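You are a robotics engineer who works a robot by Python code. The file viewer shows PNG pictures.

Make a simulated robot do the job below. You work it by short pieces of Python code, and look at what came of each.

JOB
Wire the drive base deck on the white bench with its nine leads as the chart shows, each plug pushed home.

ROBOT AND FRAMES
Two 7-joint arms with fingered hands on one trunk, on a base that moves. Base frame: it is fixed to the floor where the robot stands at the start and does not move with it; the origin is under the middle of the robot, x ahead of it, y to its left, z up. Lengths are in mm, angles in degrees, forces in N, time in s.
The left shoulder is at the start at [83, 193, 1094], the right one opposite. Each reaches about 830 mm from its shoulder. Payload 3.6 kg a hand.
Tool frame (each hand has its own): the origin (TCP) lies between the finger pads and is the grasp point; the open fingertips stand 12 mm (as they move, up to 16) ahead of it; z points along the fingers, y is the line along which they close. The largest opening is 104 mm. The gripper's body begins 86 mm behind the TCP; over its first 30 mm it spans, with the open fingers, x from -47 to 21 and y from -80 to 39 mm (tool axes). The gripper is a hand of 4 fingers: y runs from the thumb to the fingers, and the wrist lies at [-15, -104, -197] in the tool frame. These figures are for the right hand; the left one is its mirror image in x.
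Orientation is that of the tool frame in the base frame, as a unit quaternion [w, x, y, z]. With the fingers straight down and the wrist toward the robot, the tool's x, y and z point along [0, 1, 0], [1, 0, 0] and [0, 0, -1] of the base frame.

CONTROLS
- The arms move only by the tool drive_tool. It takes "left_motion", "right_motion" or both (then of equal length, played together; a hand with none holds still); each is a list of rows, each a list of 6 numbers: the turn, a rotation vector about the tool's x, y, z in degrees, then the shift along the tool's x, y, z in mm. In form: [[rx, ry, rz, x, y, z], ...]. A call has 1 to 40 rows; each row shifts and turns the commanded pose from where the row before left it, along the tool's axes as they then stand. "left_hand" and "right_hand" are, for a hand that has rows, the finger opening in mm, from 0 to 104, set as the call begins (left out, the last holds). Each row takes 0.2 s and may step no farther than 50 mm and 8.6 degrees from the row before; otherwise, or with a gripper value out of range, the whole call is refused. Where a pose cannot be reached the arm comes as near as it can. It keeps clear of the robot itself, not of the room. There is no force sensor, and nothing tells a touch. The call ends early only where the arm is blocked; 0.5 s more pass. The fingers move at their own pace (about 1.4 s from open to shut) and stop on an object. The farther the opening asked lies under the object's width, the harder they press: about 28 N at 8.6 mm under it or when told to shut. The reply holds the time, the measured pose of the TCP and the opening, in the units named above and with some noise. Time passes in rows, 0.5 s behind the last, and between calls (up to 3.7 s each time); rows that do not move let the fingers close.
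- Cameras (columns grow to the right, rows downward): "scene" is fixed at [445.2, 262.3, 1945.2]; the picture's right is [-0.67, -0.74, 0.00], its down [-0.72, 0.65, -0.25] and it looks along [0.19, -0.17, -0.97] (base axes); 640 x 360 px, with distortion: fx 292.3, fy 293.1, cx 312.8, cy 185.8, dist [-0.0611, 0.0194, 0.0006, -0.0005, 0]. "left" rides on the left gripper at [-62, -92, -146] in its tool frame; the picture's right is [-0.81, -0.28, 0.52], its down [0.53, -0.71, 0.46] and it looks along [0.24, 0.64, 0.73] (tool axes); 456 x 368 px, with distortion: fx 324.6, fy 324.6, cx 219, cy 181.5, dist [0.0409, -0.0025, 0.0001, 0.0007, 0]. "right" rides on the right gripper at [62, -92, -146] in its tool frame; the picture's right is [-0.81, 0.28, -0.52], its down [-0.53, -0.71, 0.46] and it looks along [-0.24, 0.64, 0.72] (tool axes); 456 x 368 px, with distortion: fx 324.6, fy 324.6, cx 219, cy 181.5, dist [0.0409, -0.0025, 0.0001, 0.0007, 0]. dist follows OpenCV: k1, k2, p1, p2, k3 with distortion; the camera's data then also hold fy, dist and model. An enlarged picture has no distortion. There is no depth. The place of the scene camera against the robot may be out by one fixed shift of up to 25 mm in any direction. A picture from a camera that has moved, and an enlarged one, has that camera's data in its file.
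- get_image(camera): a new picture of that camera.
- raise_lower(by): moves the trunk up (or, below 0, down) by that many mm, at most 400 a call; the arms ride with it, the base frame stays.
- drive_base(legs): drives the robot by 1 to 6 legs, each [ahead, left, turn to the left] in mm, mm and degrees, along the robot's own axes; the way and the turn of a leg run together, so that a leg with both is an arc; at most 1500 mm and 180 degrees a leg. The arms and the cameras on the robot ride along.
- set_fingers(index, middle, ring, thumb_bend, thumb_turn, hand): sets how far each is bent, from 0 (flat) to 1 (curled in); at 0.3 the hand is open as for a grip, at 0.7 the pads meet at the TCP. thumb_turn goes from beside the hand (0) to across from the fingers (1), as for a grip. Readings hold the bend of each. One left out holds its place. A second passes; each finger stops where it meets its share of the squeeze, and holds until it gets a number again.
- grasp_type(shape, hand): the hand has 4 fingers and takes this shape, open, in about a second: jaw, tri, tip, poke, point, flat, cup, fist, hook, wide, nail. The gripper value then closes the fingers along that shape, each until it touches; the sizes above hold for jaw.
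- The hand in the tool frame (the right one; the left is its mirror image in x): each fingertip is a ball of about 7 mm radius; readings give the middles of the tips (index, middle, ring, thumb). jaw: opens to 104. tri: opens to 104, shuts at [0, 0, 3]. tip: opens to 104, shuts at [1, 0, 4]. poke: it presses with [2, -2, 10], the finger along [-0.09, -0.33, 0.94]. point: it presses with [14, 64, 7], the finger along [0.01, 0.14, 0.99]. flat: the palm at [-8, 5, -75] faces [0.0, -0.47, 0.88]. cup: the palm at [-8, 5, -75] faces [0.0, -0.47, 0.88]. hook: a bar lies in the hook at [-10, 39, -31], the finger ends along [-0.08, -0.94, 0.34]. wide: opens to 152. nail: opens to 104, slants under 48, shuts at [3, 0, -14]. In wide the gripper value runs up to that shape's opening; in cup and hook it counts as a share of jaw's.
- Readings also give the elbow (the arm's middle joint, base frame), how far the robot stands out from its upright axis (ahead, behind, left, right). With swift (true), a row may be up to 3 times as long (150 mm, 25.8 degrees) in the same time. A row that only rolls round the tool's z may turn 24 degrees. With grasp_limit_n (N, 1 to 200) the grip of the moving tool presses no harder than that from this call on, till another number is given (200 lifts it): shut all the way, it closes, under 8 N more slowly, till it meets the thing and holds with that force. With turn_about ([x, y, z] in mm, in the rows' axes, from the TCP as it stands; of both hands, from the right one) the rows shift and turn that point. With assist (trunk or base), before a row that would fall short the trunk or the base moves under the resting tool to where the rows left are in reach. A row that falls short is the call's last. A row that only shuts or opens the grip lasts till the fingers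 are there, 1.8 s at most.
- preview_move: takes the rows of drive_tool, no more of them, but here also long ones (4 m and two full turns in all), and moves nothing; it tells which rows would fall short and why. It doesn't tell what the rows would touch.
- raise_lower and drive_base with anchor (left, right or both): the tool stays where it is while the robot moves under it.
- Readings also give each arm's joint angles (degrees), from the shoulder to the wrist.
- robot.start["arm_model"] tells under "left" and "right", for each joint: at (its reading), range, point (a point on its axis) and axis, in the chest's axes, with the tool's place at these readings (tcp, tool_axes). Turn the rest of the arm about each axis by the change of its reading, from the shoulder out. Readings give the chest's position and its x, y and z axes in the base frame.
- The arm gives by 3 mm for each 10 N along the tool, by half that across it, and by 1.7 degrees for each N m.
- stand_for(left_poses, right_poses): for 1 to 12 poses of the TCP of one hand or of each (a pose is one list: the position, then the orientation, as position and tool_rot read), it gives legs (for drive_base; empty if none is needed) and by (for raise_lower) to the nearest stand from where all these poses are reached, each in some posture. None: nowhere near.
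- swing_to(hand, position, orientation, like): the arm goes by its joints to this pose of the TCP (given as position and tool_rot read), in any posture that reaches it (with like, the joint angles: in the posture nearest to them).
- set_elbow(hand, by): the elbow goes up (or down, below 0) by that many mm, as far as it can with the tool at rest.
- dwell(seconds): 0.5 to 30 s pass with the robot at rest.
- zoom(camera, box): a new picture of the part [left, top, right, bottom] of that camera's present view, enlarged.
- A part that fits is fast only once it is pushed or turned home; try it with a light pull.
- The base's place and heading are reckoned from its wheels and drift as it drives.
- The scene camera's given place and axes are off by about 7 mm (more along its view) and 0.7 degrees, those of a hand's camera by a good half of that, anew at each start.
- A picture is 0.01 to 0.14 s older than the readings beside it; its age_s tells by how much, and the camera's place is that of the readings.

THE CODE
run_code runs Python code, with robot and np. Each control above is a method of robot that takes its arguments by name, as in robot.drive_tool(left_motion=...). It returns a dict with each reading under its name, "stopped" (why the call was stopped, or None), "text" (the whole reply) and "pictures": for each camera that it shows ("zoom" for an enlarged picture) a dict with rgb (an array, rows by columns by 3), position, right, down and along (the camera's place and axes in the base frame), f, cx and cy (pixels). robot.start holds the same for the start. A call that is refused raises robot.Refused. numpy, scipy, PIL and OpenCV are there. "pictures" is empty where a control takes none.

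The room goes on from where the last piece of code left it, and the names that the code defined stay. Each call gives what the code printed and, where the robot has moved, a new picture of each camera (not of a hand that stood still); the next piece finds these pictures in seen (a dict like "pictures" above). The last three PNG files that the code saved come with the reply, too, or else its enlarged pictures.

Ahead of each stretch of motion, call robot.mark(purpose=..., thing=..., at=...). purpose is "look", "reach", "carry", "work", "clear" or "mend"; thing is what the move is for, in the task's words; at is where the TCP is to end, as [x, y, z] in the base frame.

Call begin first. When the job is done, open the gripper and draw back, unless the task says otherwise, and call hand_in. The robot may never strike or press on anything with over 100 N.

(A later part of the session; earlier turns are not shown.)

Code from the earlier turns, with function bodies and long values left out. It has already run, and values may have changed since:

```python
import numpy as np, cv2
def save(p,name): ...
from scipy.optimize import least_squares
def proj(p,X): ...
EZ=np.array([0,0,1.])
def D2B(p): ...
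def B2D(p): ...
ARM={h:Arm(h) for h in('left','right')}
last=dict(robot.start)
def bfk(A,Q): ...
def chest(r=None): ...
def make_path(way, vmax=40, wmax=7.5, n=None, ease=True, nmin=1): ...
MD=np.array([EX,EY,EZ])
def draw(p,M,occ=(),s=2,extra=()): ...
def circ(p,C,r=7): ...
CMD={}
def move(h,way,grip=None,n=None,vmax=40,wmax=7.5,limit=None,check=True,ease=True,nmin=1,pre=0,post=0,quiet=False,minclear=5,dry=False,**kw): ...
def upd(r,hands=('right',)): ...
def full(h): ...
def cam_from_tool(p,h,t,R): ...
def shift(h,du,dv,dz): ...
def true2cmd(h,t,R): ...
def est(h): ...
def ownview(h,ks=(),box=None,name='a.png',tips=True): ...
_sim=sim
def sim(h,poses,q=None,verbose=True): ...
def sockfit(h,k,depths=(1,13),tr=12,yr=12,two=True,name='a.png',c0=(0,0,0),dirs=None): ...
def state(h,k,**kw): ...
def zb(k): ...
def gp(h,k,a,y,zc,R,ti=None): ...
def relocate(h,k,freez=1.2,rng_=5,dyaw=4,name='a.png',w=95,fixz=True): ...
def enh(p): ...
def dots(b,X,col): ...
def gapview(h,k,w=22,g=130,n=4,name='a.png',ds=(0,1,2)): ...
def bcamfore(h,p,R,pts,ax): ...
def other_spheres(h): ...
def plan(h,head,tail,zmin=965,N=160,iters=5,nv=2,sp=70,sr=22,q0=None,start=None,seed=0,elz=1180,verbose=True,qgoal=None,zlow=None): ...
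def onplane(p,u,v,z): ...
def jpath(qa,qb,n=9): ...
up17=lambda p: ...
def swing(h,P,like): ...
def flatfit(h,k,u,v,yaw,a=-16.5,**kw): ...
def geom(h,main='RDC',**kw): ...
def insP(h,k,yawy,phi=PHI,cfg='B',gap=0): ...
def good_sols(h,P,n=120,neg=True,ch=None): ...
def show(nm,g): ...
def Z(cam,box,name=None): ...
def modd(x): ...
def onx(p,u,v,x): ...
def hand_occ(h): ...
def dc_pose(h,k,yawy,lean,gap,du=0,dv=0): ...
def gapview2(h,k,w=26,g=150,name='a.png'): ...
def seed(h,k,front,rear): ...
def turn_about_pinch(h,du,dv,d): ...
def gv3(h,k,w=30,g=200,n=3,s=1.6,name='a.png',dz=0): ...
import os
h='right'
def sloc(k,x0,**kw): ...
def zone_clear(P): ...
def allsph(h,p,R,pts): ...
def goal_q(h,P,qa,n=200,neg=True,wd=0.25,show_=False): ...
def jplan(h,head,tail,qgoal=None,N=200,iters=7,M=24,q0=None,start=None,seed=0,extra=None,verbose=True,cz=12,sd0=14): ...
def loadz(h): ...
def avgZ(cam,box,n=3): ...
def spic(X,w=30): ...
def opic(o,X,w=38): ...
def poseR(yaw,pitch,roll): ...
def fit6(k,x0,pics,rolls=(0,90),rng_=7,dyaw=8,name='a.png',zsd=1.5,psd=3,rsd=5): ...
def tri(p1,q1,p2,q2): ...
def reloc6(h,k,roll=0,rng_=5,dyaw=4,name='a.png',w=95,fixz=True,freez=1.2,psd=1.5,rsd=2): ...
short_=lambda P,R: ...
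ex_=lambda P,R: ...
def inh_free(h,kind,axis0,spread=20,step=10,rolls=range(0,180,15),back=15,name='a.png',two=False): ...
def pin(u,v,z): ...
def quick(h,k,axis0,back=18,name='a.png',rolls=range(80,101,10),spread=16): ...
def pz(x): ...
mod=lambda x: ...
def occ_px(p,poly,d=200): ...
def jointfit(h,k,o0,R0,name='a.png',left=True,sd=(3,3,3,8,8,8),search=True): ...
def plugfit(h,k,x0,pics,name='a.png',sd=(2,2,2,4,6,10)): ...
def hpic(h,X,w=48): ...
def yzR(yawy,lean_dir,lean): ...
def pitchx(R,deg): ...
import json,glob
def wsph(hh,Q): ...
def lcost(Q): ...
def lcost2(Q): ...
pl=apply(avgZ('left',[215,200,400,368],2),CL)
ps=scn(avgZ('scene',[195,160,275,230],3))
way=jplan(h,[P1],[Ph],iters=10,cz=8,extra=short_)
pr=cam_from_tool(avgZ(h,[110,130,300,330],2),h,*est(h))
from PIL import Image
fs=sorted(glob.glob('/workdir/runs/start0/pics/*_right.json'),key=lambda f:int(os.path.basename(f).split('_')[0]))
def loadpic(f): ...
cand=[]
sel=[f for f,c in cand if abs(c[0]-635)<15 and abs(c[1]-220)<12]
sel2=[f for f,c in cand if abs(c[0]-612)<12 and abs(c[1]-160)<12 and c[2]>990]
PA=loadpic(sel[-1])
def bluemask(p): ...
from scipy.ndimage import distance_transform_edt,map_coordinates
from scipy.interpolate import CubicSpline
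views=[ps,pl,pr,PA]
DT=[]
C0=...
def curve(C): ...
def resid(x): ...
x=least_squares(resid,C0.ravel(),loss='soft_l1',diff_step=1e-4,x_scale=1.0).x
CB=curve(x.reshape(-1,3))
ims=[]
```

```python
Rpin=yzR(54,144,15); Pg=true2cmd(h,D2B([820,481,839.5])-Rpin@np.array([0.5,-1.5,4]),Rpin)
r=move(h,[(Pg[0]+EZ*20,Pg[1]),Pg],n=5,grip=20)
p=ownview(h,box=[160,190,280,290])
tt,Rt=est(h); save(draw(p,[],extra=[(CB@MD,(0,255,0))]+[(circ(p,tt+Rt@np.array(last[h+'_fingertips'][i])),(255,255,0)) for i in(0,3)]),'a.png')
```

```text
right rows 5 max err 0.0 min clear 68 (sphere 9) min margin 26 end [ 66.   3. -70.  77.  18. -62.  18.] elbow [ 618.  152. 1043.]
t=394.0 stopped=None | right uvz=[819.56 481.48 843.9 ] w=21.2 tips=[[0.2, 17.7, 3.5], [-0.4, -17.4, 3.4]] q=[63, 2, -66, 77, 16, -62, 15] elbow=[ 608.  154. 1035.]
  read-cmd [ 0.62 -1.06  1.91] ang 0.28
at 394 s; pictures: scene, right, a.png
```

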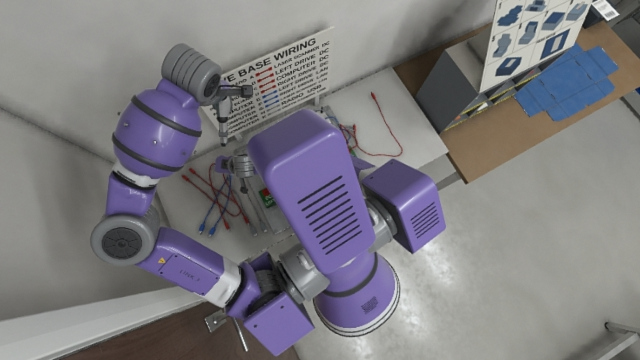

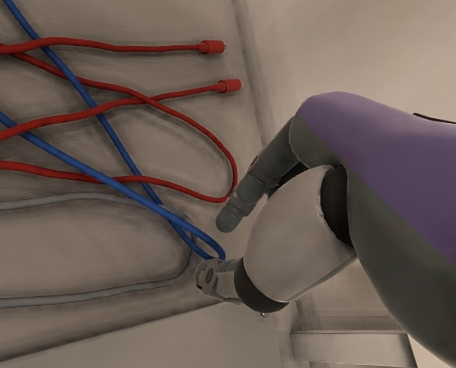

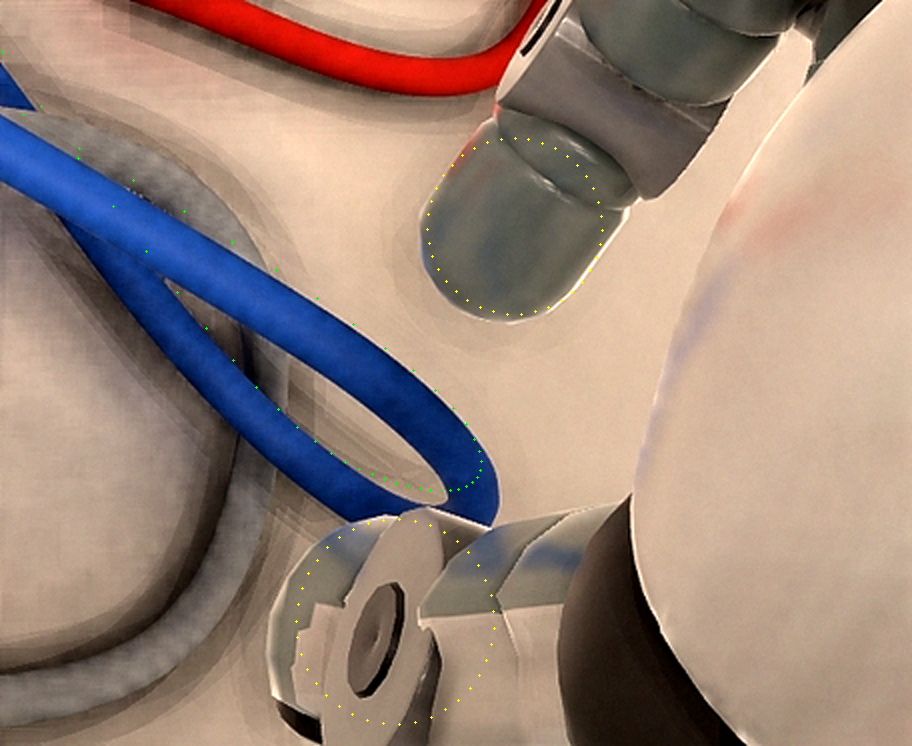

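```python
r=move(h,[shift(h,-0.5,-0.3,-2)],n=1,grip=0,limit=12,post=5)
robot.mark(purpose='carry',thing='blue lead, drawn out of the tangle',at=list(map(float,D2B([830,470,1160]))))
r=move(h,[shift(h,6,-6,60)],n=4)
ownview(h,box=[150,180,290,300],name='a.png')
save(cv2.resize(avgZ('scene',[180,150,280,240],1)['rgb'],None,fx=1.8,fy=1.8,interpolation=cv2.INTER_CUBIC),'b.png')
```

```text
right rows 1 max err 0.0 min clear 66 (sphere 9) min margin 25 end [ 63.   2. -67.  77.  17. -62.  16.] elbow [ 610.  154. 1035.]
t=395.7 stopped=None | right uvz=[820.57 481.54 840.1 ] w=0.2 tips=[[2.5, 5.0, 4.6], [0.0, -8.0, 4.5]] q=[63, 2, -66, 77, 16, -62, 15] elbow=[ 607.  153. 1035.]
  read-cmd [ 2.14 -0.7   0.11] ang 0.28
right rows 4 max err 0.0 min clear 72 (sphere 9) min margin 25 end [ 69.   4. -67.  84.  22. -70.  16.] elbow [ 632.  144. 1058.]
t=397.3 stopped=None | right uvz=[824.83 474.57 901.3 ] w=0.2 tips=[[1.3, 4.2, 3.3], [-0.2, -6.8, 4.0]] q=[68, 4, -65, 84, 21, -71, 15] elbow=[ 628.  147. 1053.]
  read-cmd [ 0.4  -1.67  1.31] ang 0.23
at 397 s; pictures: scene, right, a.png, b.png
```

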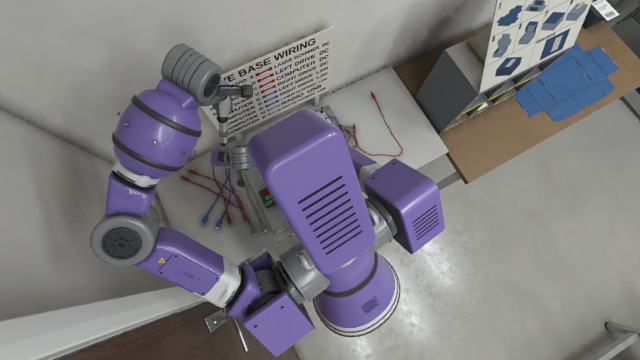

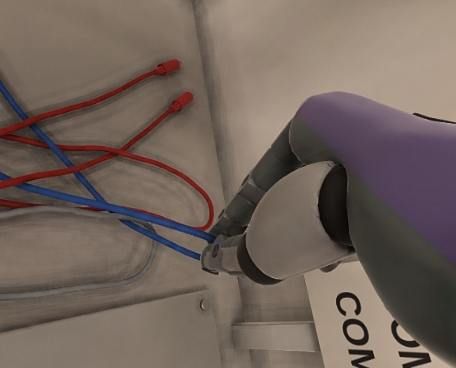

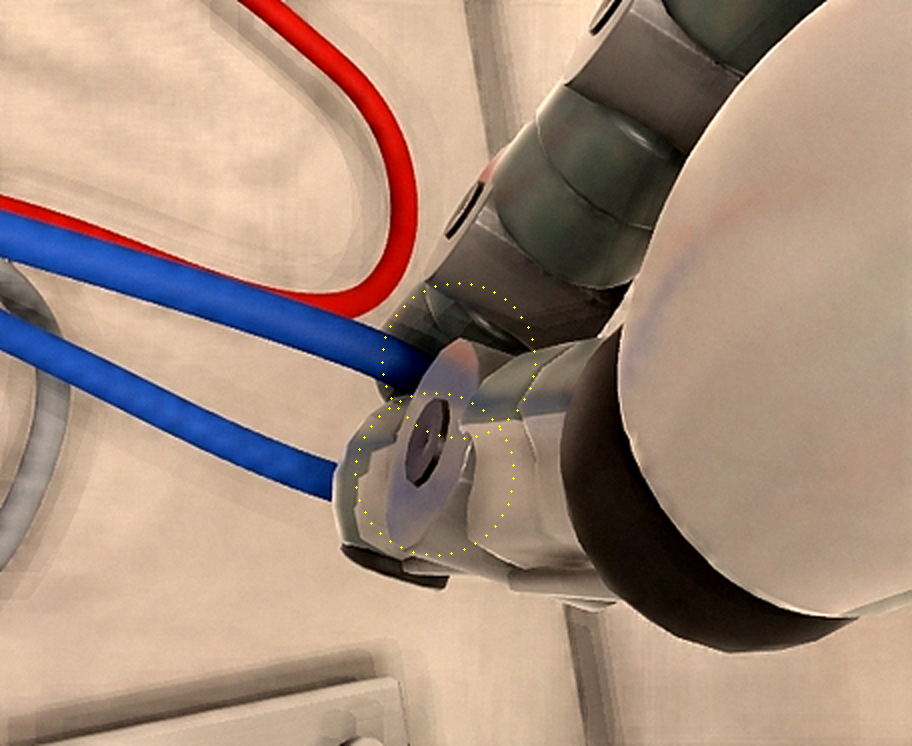

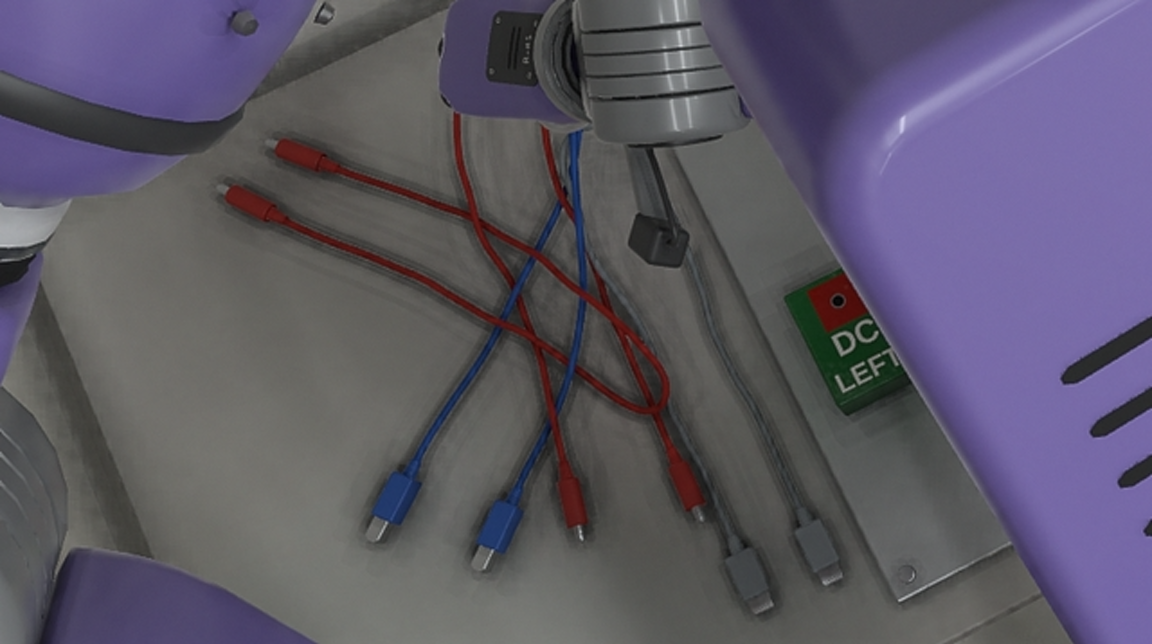

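```python
def pview(name='b.png',box=[170,130,290,250],s=1.8): save(cv2.resize(np.clip(avgZ('scene',box,1)['rgb']*1.35,0,255).astype(np.uint8),None,fx=s,fy=s,interpolation=cv2.INTER_CUBIC),name)
def lview(name='a.png',box=[205,170,430,368],s=2.2): save(cv2.resize(np.clip(avgZ('left',box,1)['rgb']*1.2,0,255).astype(np.uint8),None,fx=s,fy=s,interpolation=cv2.INTER_CUBIC),name)
P=true2cmd(h,D2B([825,485,1020]),pitchx(Rpin,28))
r=move(h,[P],vmax=18)
pview(); lview()
```

```text
right rows 8 max err 0.0 min clear 73 (sphere 9) min margin 28 end [ 67.  16. -62. 107.  15. -55.  21.] elbow [ 628.   79. 1056.]
t=399.4 stopped=None | right uvz=[ 823.7   483.06 1018.8 ] w=0.2 tips=[[1.3, 4.2, 3.3], [-0.2, -6.8, 4.0]] q=[64, 15, -59, 107, 15, -56, 18] elbow=[ 622.   84. 1048.]
  read-cmd [ 0.2  -1.94  0.3 ] ang 0.40
at 400 s; pictures: scene, right, b.png, a.png
```

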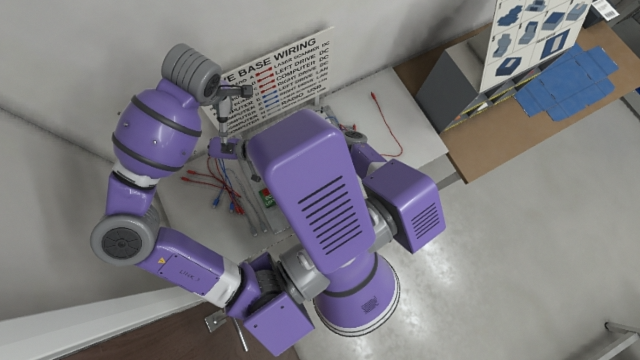

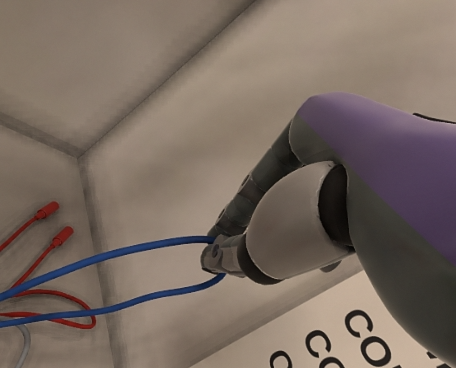

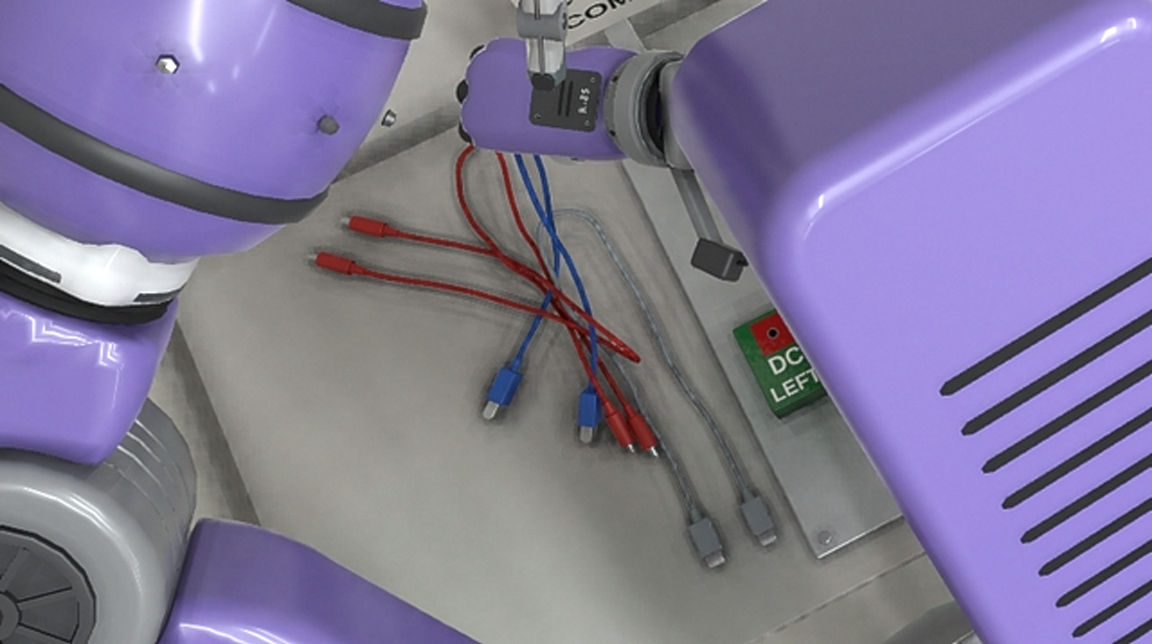

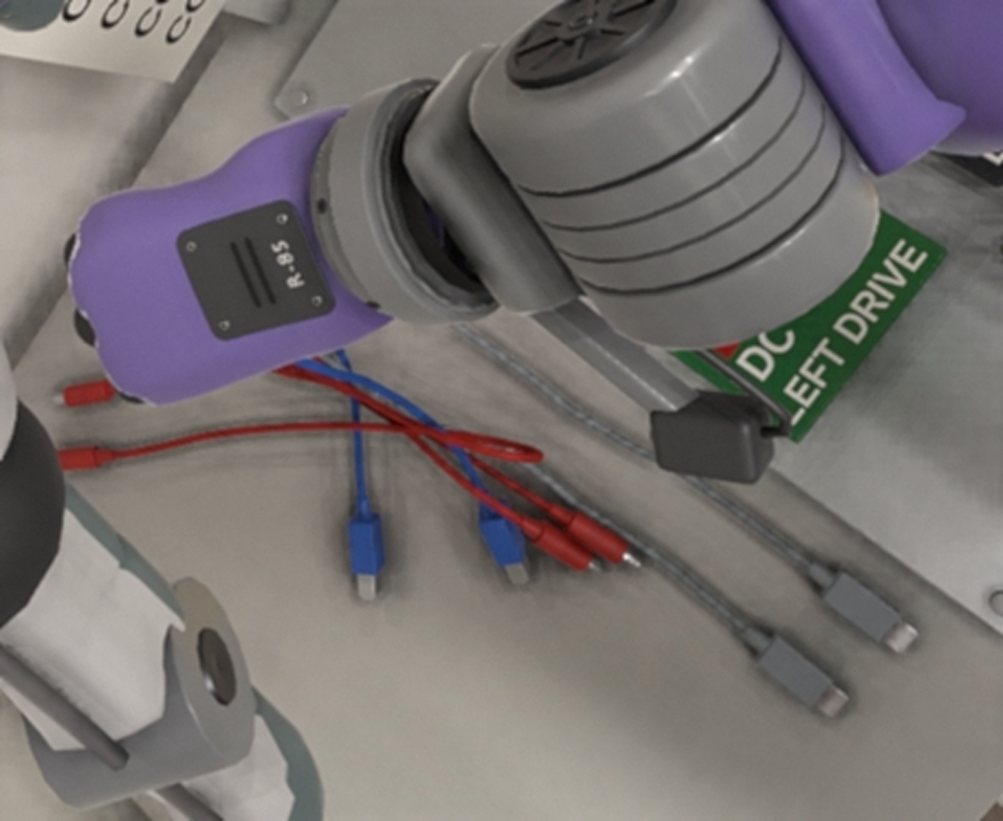

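```python
P=true2cmd(h,D2B([805,505,1150]),pitchx(Rpin,52))
r=move(h,[P],vmax=16)
pview(); lview()
```

```text
right rows 10 max err 0.0 min clear 91 (sphere 9) min margin 27 end [ 65.  16. -55. 117.   9. -43.  23.] elbow [ 625.   75. 1053.]
t=402.1 stopped=None | right uvz=[ 803.64  504.97 1148.9 ] w=0.2 tips=[[1.3, 4.2, 3.3], [-0.2, -6.8, 4.0]] q=[62, 14, -52, 116, 10, -44, 18] elbow=[ 617.   84. 1038.]
  read-cmd [ 0.14 -0.03  0.4 ] ang 0.40
at 403 s; pictures: scene, right, b.png, a.png
```

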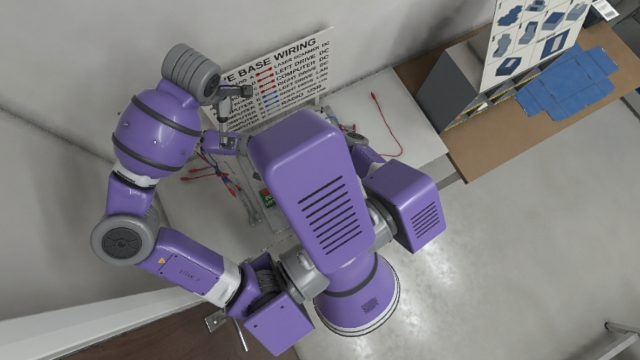

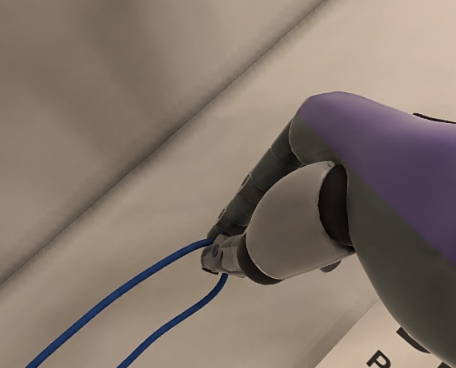

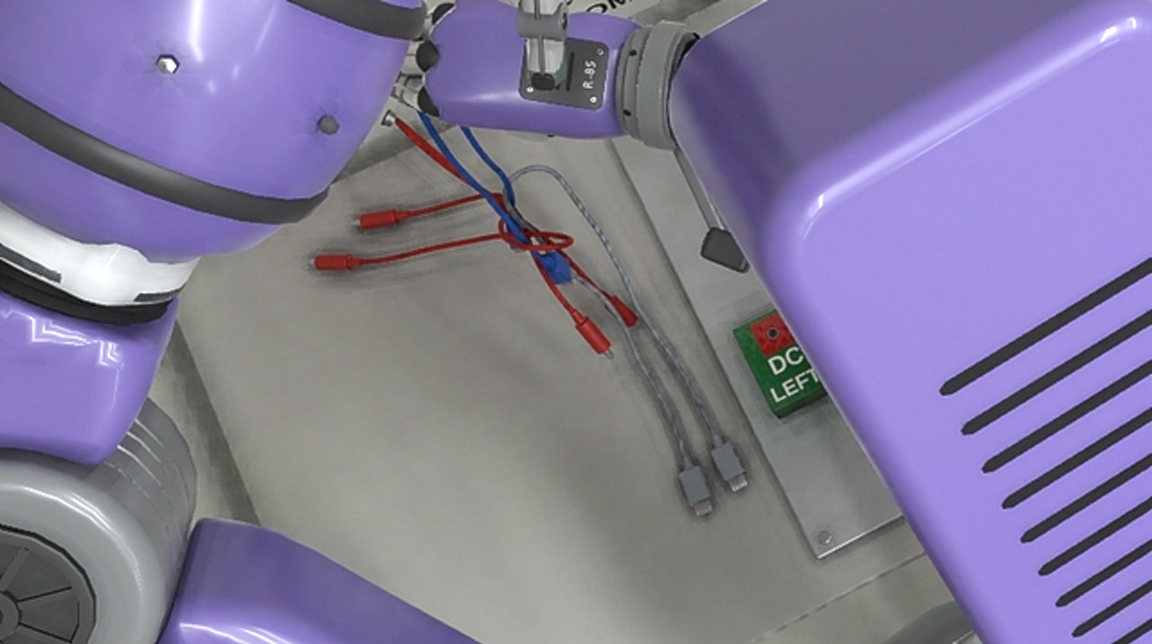

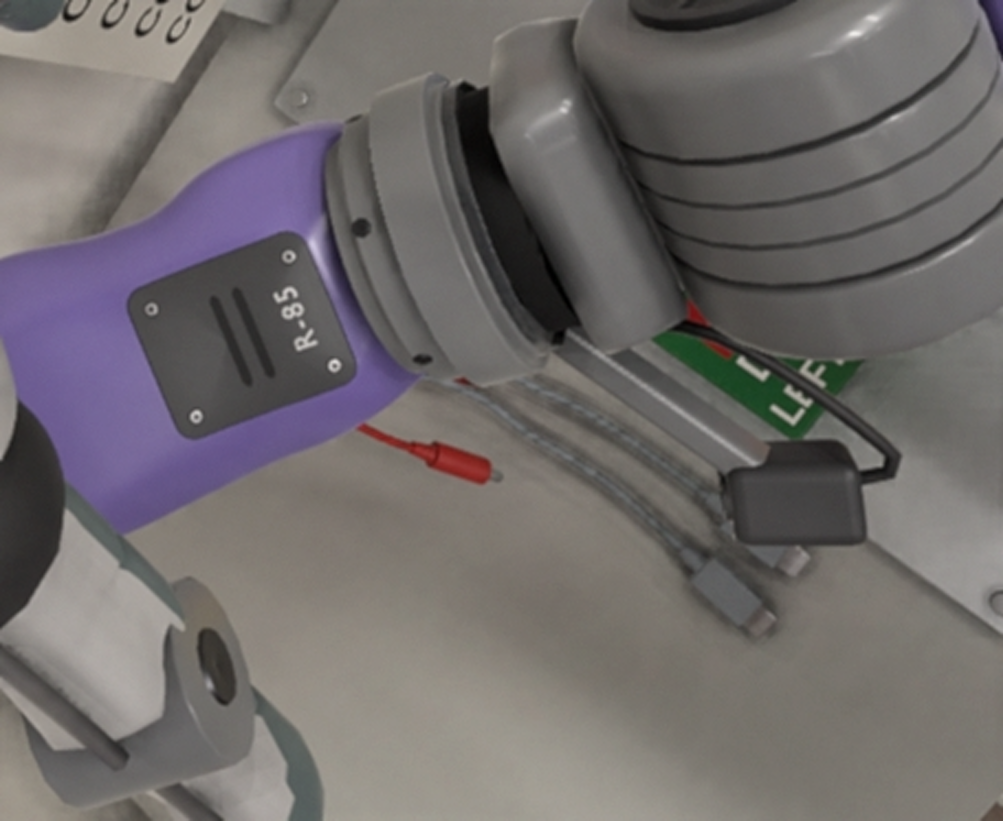

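```python
p=avgZ('scene',[208,158,252,192],4); save(cv2.resize(np.clip(p['rgb']*1.5,0,255).astype(np.uint8),None,fx=2.2,fy=2.2,interpolation=cv2.INTER_CUBIC),'a.png')
```

```text
at 403 s; pictures: a.png
```

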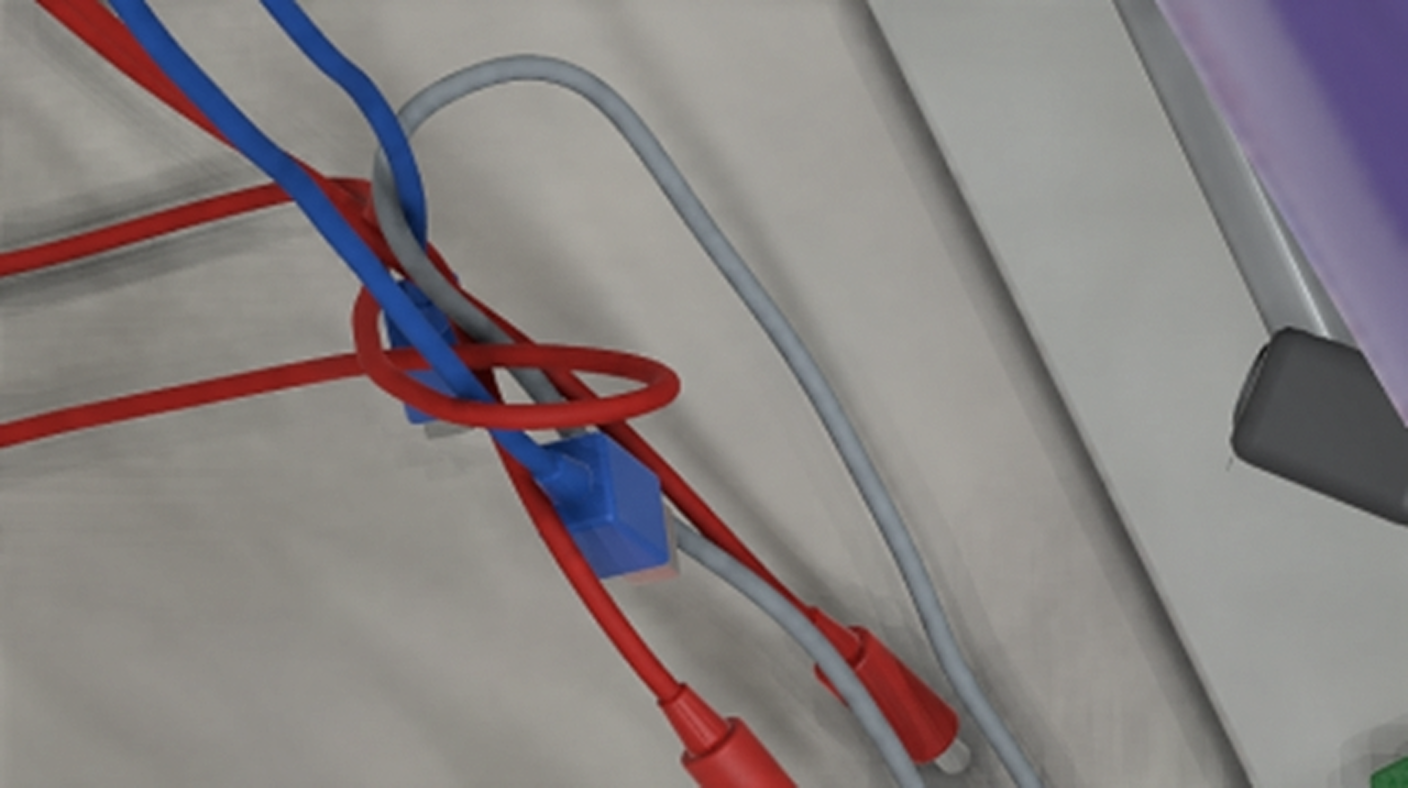

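```python
import inspect
lview('a.png'); pview('b.png'); save(full('right'),'c.png')
print(last['right_joint angles'])
```

```text
[62.4, 14.3, -51.9, 116.4, 10.2, -43.5, 18.3]
at 403 s; pictures: a.png, b.png, c.png
```

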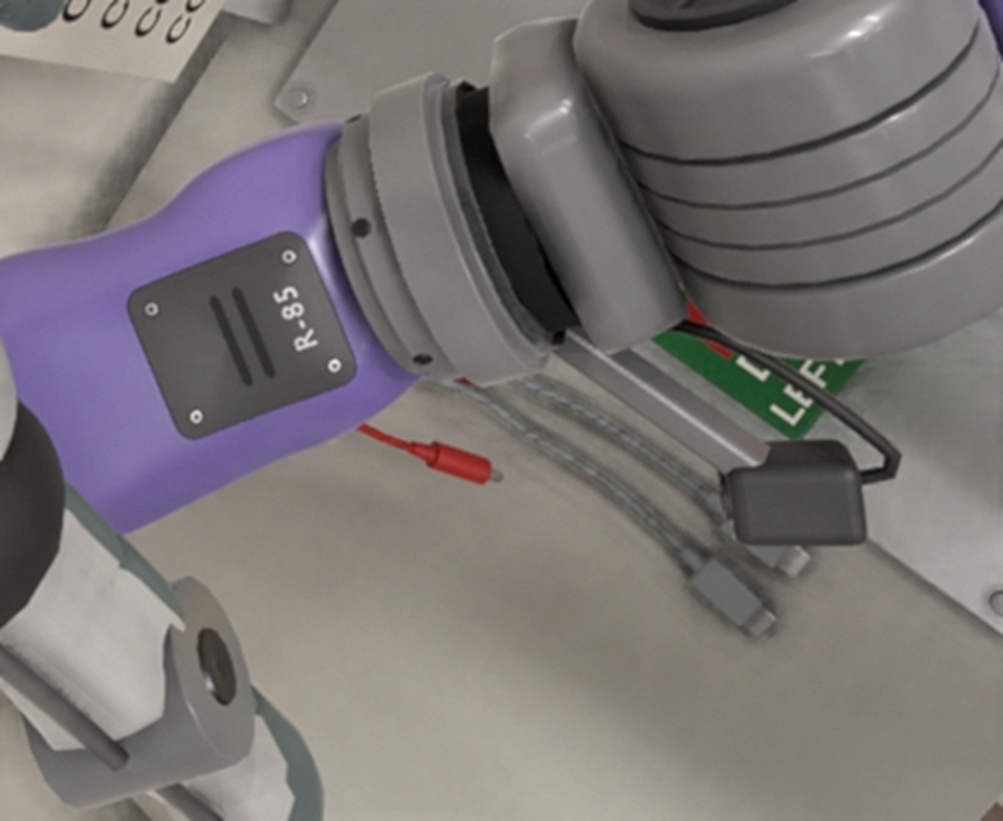

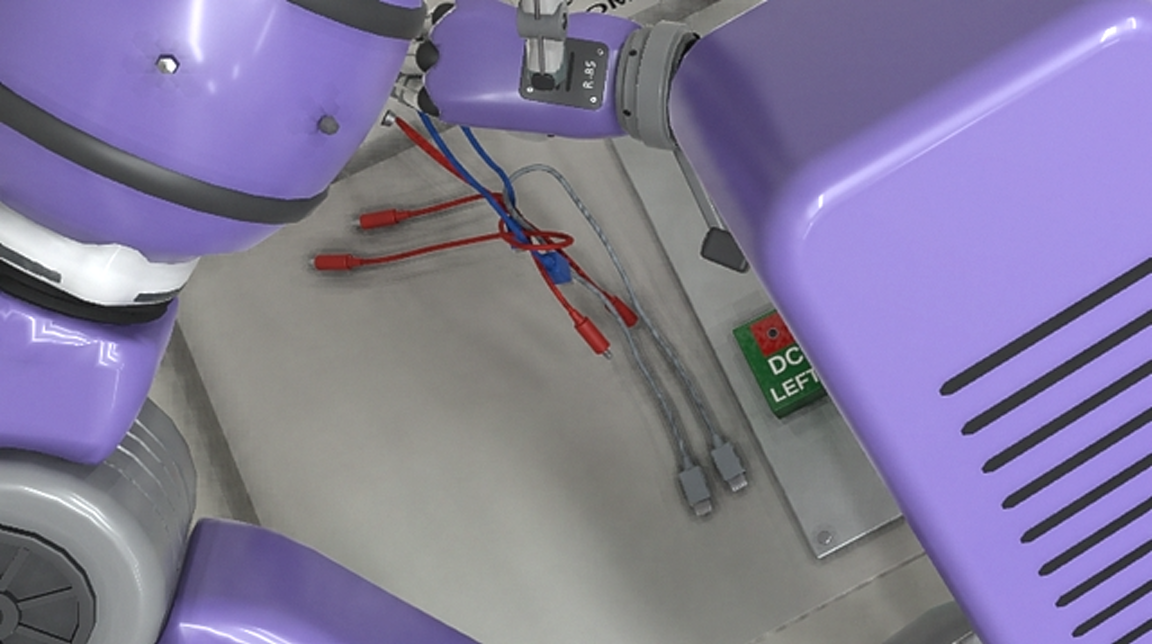

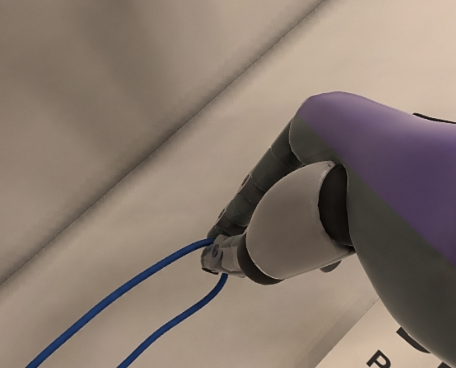

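```python
p=avgZ('scene',[205,138,255,180],4); print(p['rgb'].shape)
save(cv2.resize(np.clip(p['rgb']*1.4,0,255).astype(np.uint8),None,fx=2.5,fy=2.5,interpolation=cv2.INTER_CUBIC),'a.png')
```

```text
(358, 640, 3)
at 403 s; pictures: a.png
```

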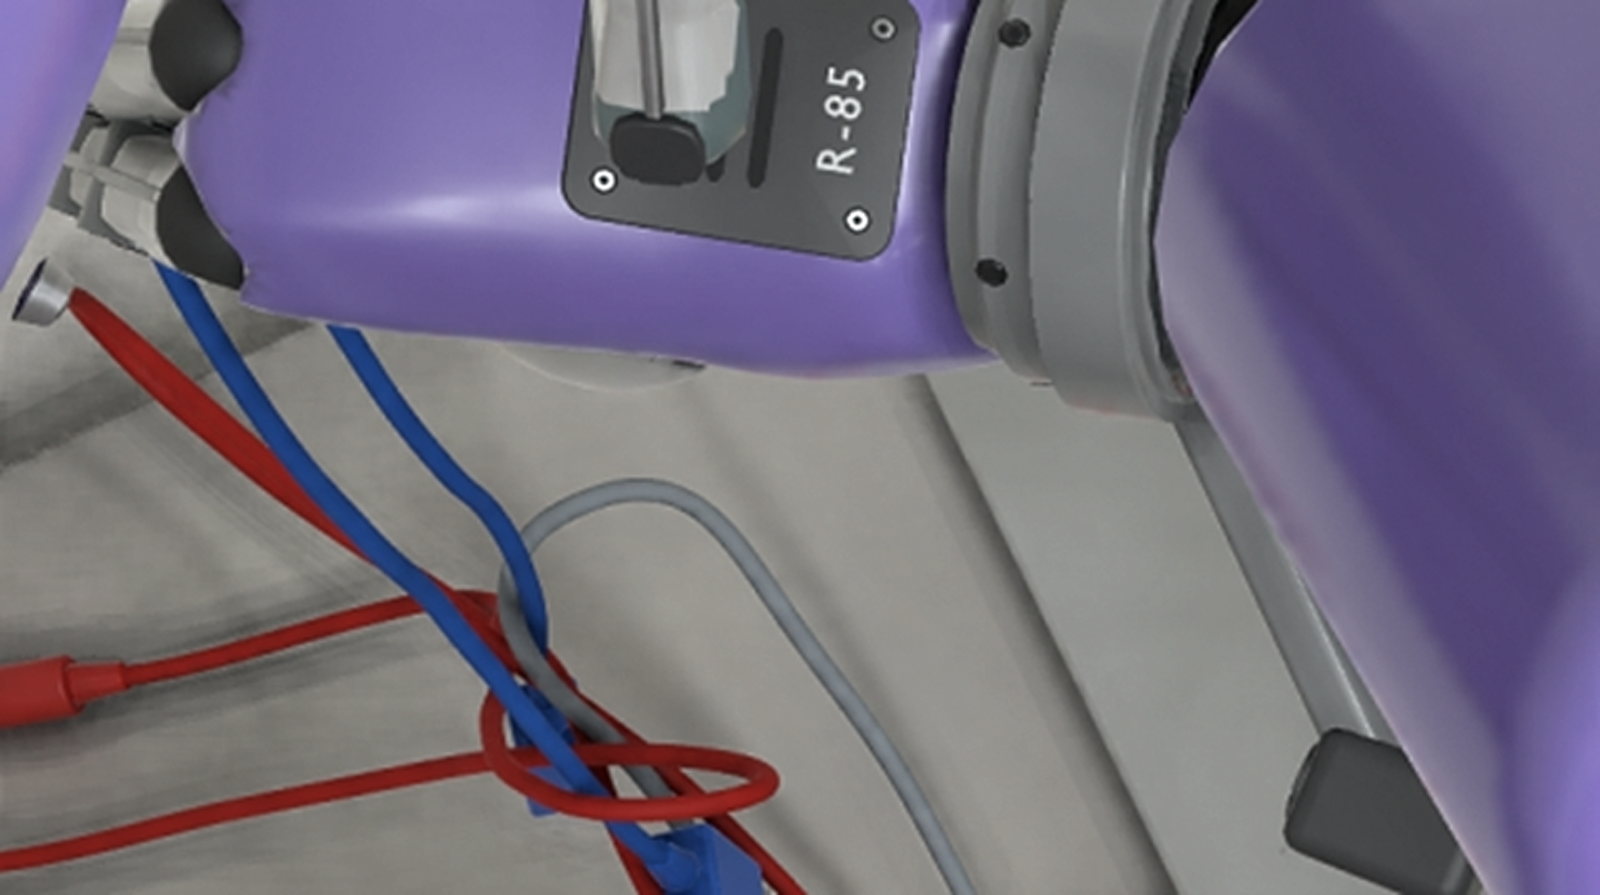

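```python
def oclear(h,q):
    A=ARM[h]; ch=chest(); p,R,pts,ax=bfk(A,np.array([q],float)); S,rad=allsph(h,p,R,pts); W=S[0]@ch[1].T+ch[0]; OS,orad=other_spheres(h)
    return (np.linalg.norm(W[:,None]-OS,axis=2)-rad[:,None]-orad).min()
h='right'
for dz,pp in [(40,56),(70,60),(100,64)]:
    way=[(D2B([805,515,1150+dz]),pitchx(Rpin,pp))]
    o=sim(h,make_path([CMD[h]]+way)); print(dz,o[-1][0].round(),round(o[-1][1],1),round(o[-1][2]),oclear(h,o[-1][0]).round())
print(oclear(h,last['right_joint angles']))
```

```text
right rows 2 max err 0.0 min clear 121 (sphere 9) min margin 28 end [ 66.  13. -51. 116.  11. -43.  19.] elbow [ 630.   94. 1057.]
40 [ 66.  13. -51. 116.  11. -43.  19.] 0.0 122 49.0
right rows 2 max err 0.0 min clear 122 (sphere 9) min margin 27 end [ 68.  12. -50. 116.  12. -41.  20.] elbow [ 636.   96. 1064.]
70 [ 68.  12. -50. 116.  12. -41.  20.] 0.0 127 28.0
right rows 4 max err 0.0 min clear 121 (sphere 9) min margin 27 end [ 70.  12. -49. 116.  12. -38.  21.] elbow [ 643.   97. 1074.]
100 [ 70.  12. -49. 116.  12. -38.  21.] 0.0 135 9.0
77.50777186761204
at 403 s; pictures: none, as the robot has not moved
```

```python
way=[(D2B([812,528,1212]),pitchx(Rpin,58))]
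o=sim(h,make_path([CMD[h]]+way)); print(oclear(h,o[-1][0]))
robot.mark(purpose='carry',thing='blue LAN lead (draw it out of the tangle)',at=way[-1][0].round().tolist())
r=move(h,way,vmax=25,post=2)
pview('b.png')
p=avgZ('scene',[200,130,260,185],3)
save(cv2.resize(np.clip(p['rgb']*1.4,0,255).astype(np.uint8),None,fx=2,fy=2,interpolation=cv2.INTER_CUBIC),'a.png')
```

```text
right rows 2 max err 0.0 min clear 118 (sphere 9) min margin 29 end [ 69.  10. -51. 113.  12. -42.  19.] elbow [ 639.  108. 1068.]
34.90605326173056
right rows 4 max err 0.0 min clear 118 (sphere 9) min margin 28 end [ 70.  11. -51. 113.  12. -42.  20.] elbow [ 641.  106. 1070.]
t=404.0 stopped=None | right uvz=[ 812.97  529.03 1213.8 ] w=0.2 tips=[[1.3, 4.2, 3.3], [-0.2, -6.8, 4.0]] q=[69, 10, -50, 113, 12, -42, 19] elbow=[ 638.  110. 1068.]
  read-cmd [0.97 1.03 1.8 ] ang 0.31
at 407 s; pictures: scene, right, b.png, a.png
```

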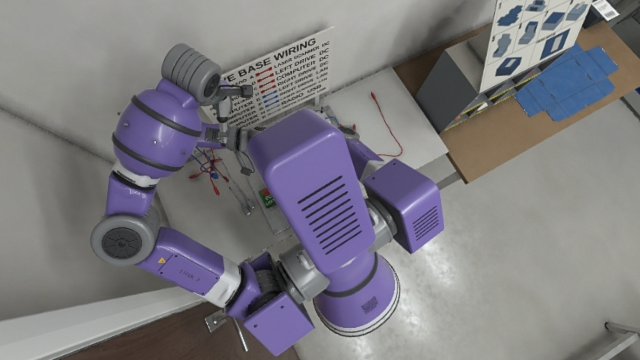

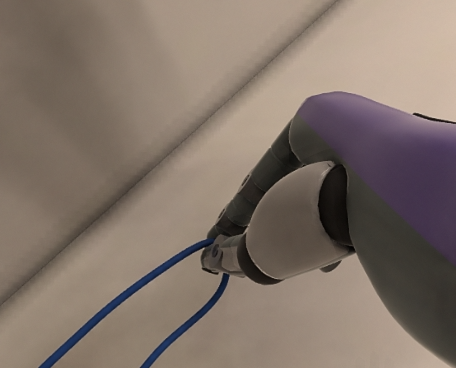

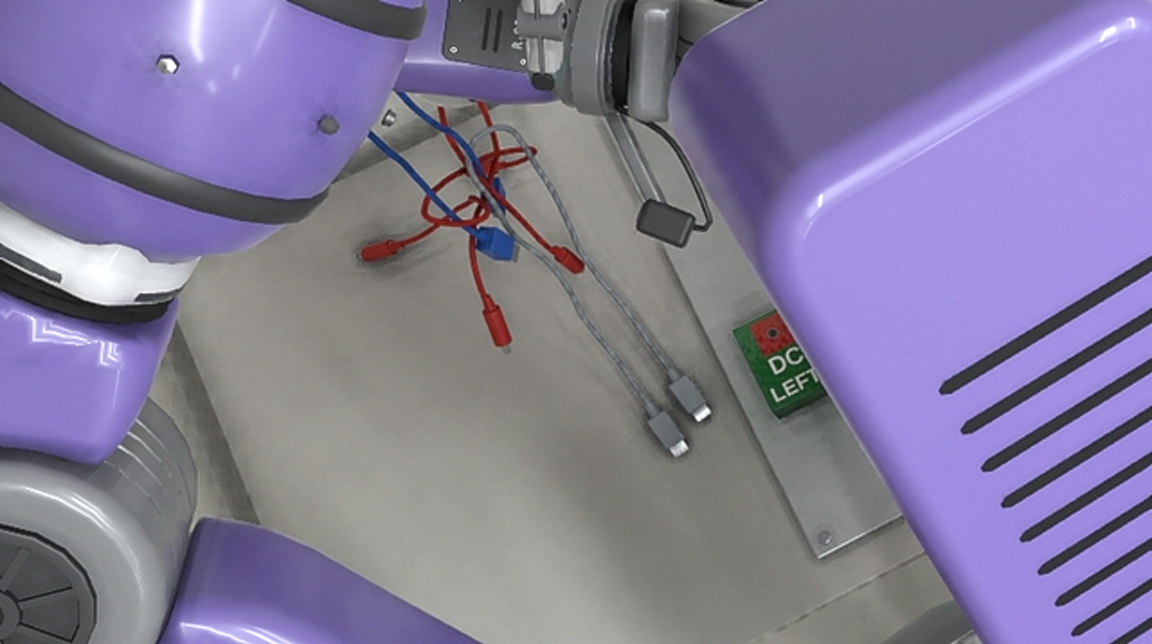

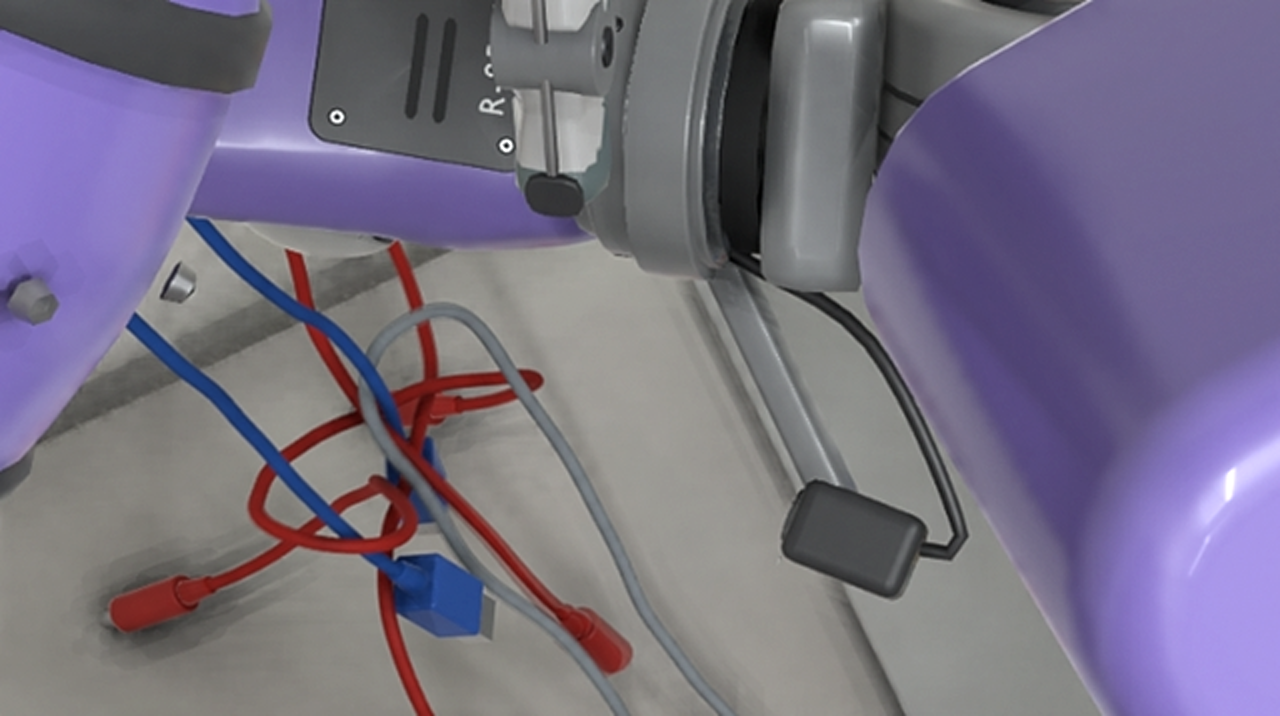

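```python
R=CMD[h][1]
def rows_d(h,ds):
    R=CMD[h][1]; return [[0,0,0]+(R.T@D2B(d)).round(2).tolist() for d in ds]
ds=[(-25,10,-65),(45,-15,55),(-45,15,-65),(45,-15,65),(-45,15,-65),(45,-15,65),(-20,5,0),(0,0,0),(0,0,0),(0,0,0),(0,0,0)]
tot=np.sum(ds,0); print(tot)
rows=rows_d(h,ds)
cs=np.cumsum(ds,0)
for c in cs[:7]:
    o=_sim(h,make_path([CMD[h],shift(h,*c)]),np.array(last['right_joint angles']),verbose=False); print(c,oclear(h,o[-1][0]).round(),round(o[-1][2]))
```

```text
[  0   0 -10]
[-25  10 -65] 103.0 129
[ 20  -5 -10] 37.0 97
[-25  10 -75] 112.0 124
[ 20  -5 -10] 37.0 97
[-25  10 -75] 112.0 124
[ 20  -5 -10] 37.0 97
[  0   0 -10] 44.0 118
at 407 s; pictures: none, as the robot has not moved
```

```python
end=shift(h,*tot)
robot.mark(purpose='work',thing='blue LAN lead (shake the other leads off it)',at=end[0].round().tolist())
r=robot.drive_tool(right_motion=rows,swift=True); upd(r,hands=(h,)); CMD[h]=end; print(r['stopped'])
pview('b.png')
p=avgZ('scene',[200,135,260,190],3)
save(cv2.resize(np.clip(p['rgb']*1.4,0,255).astype(np.uint8),None,fx=2,fy=2,interpolation=cv2.INTER_CUBIC),'a.png')
```

```text
t=409.9 stopped=None | right uvz=[ 809.04  528.65 1203.9 ] w=0.2 tips=[[1.3, 4.2, 3.3], [0.8, -7.9, 4.3]] q=[68, 10, -51, 114, 11, -42, 20] elbow=[ 636.  108. 1061.]
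None
at 413 s; pictures: scene, right, b.png, a.png
```

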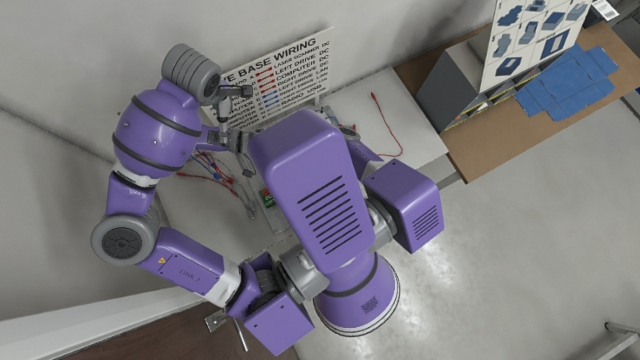

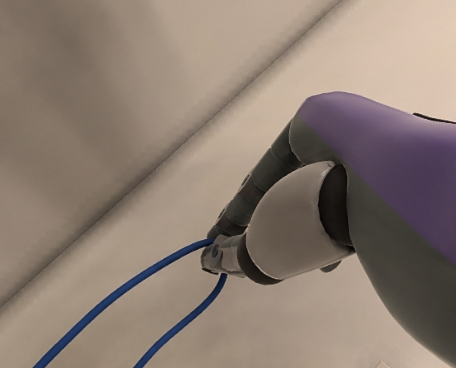

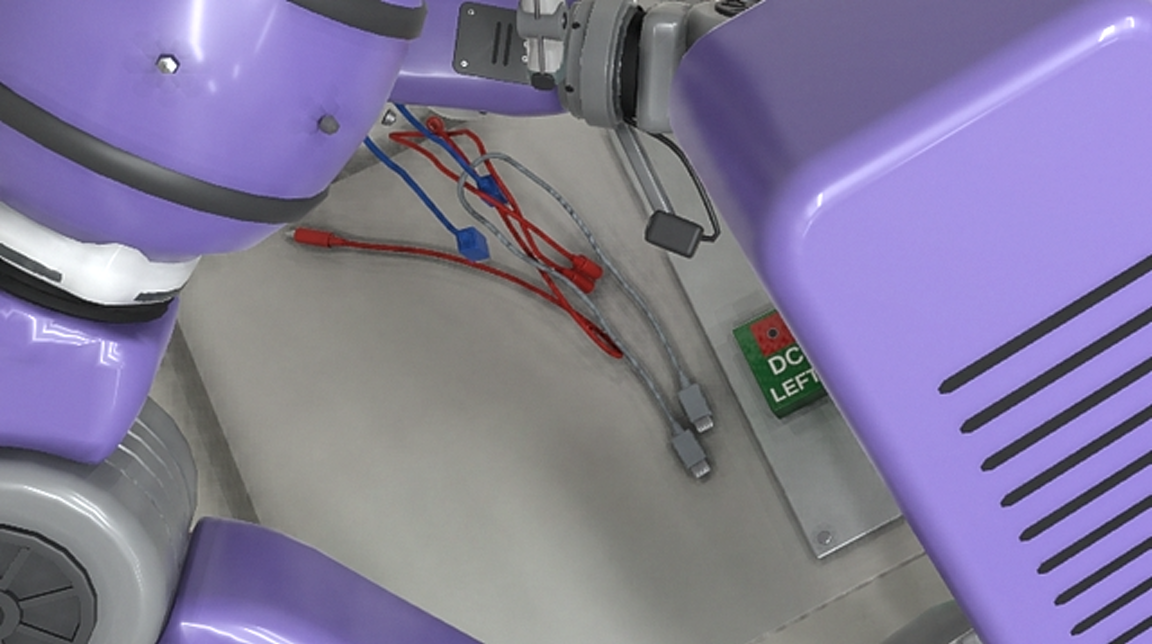

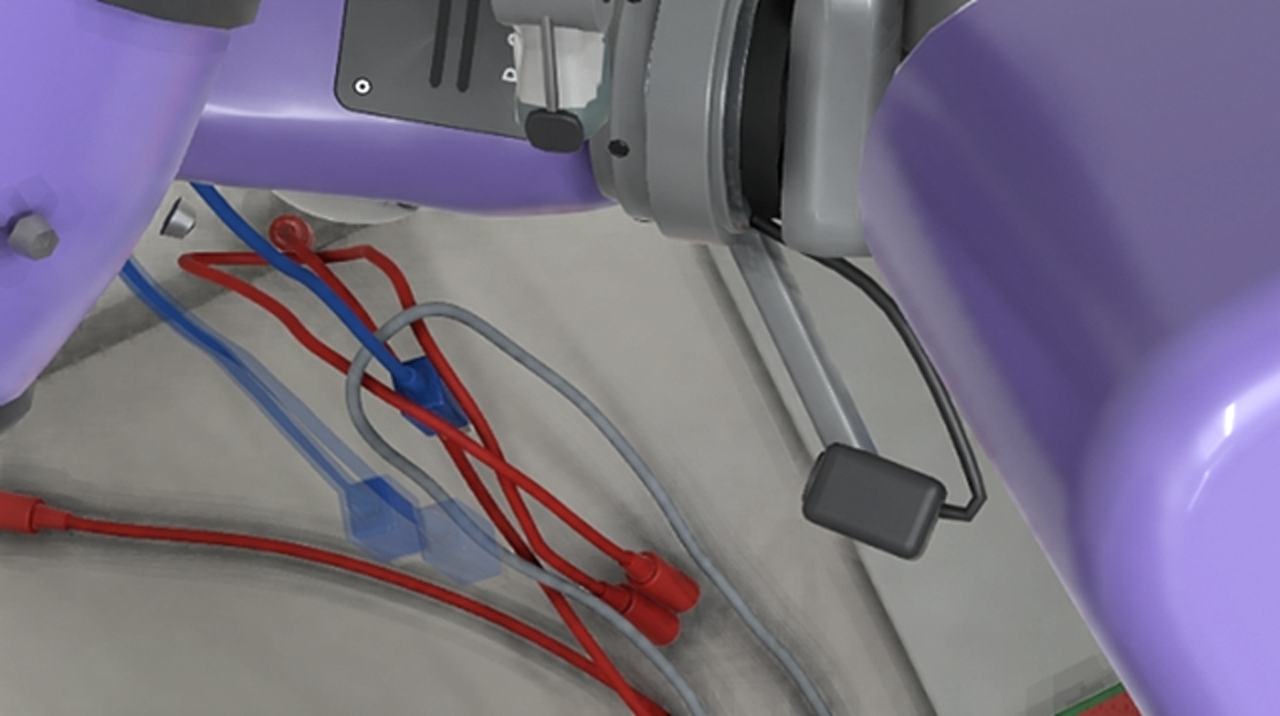

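```python
p=avgZ('scene',[205,140,245,175],3)
save(cv2.resize(np.clip(p['rgb']*1.4,0,255).astype(np.uint8),None,fx=2,fy=2,interpolation=cv2.INTER_CUBIC),'a.png')
save(full('left'),'c.png'); lview('b.png',box=[230,230,400,368])
```

```text
at 414 s; pictures: a.png, c.png, b.png
```

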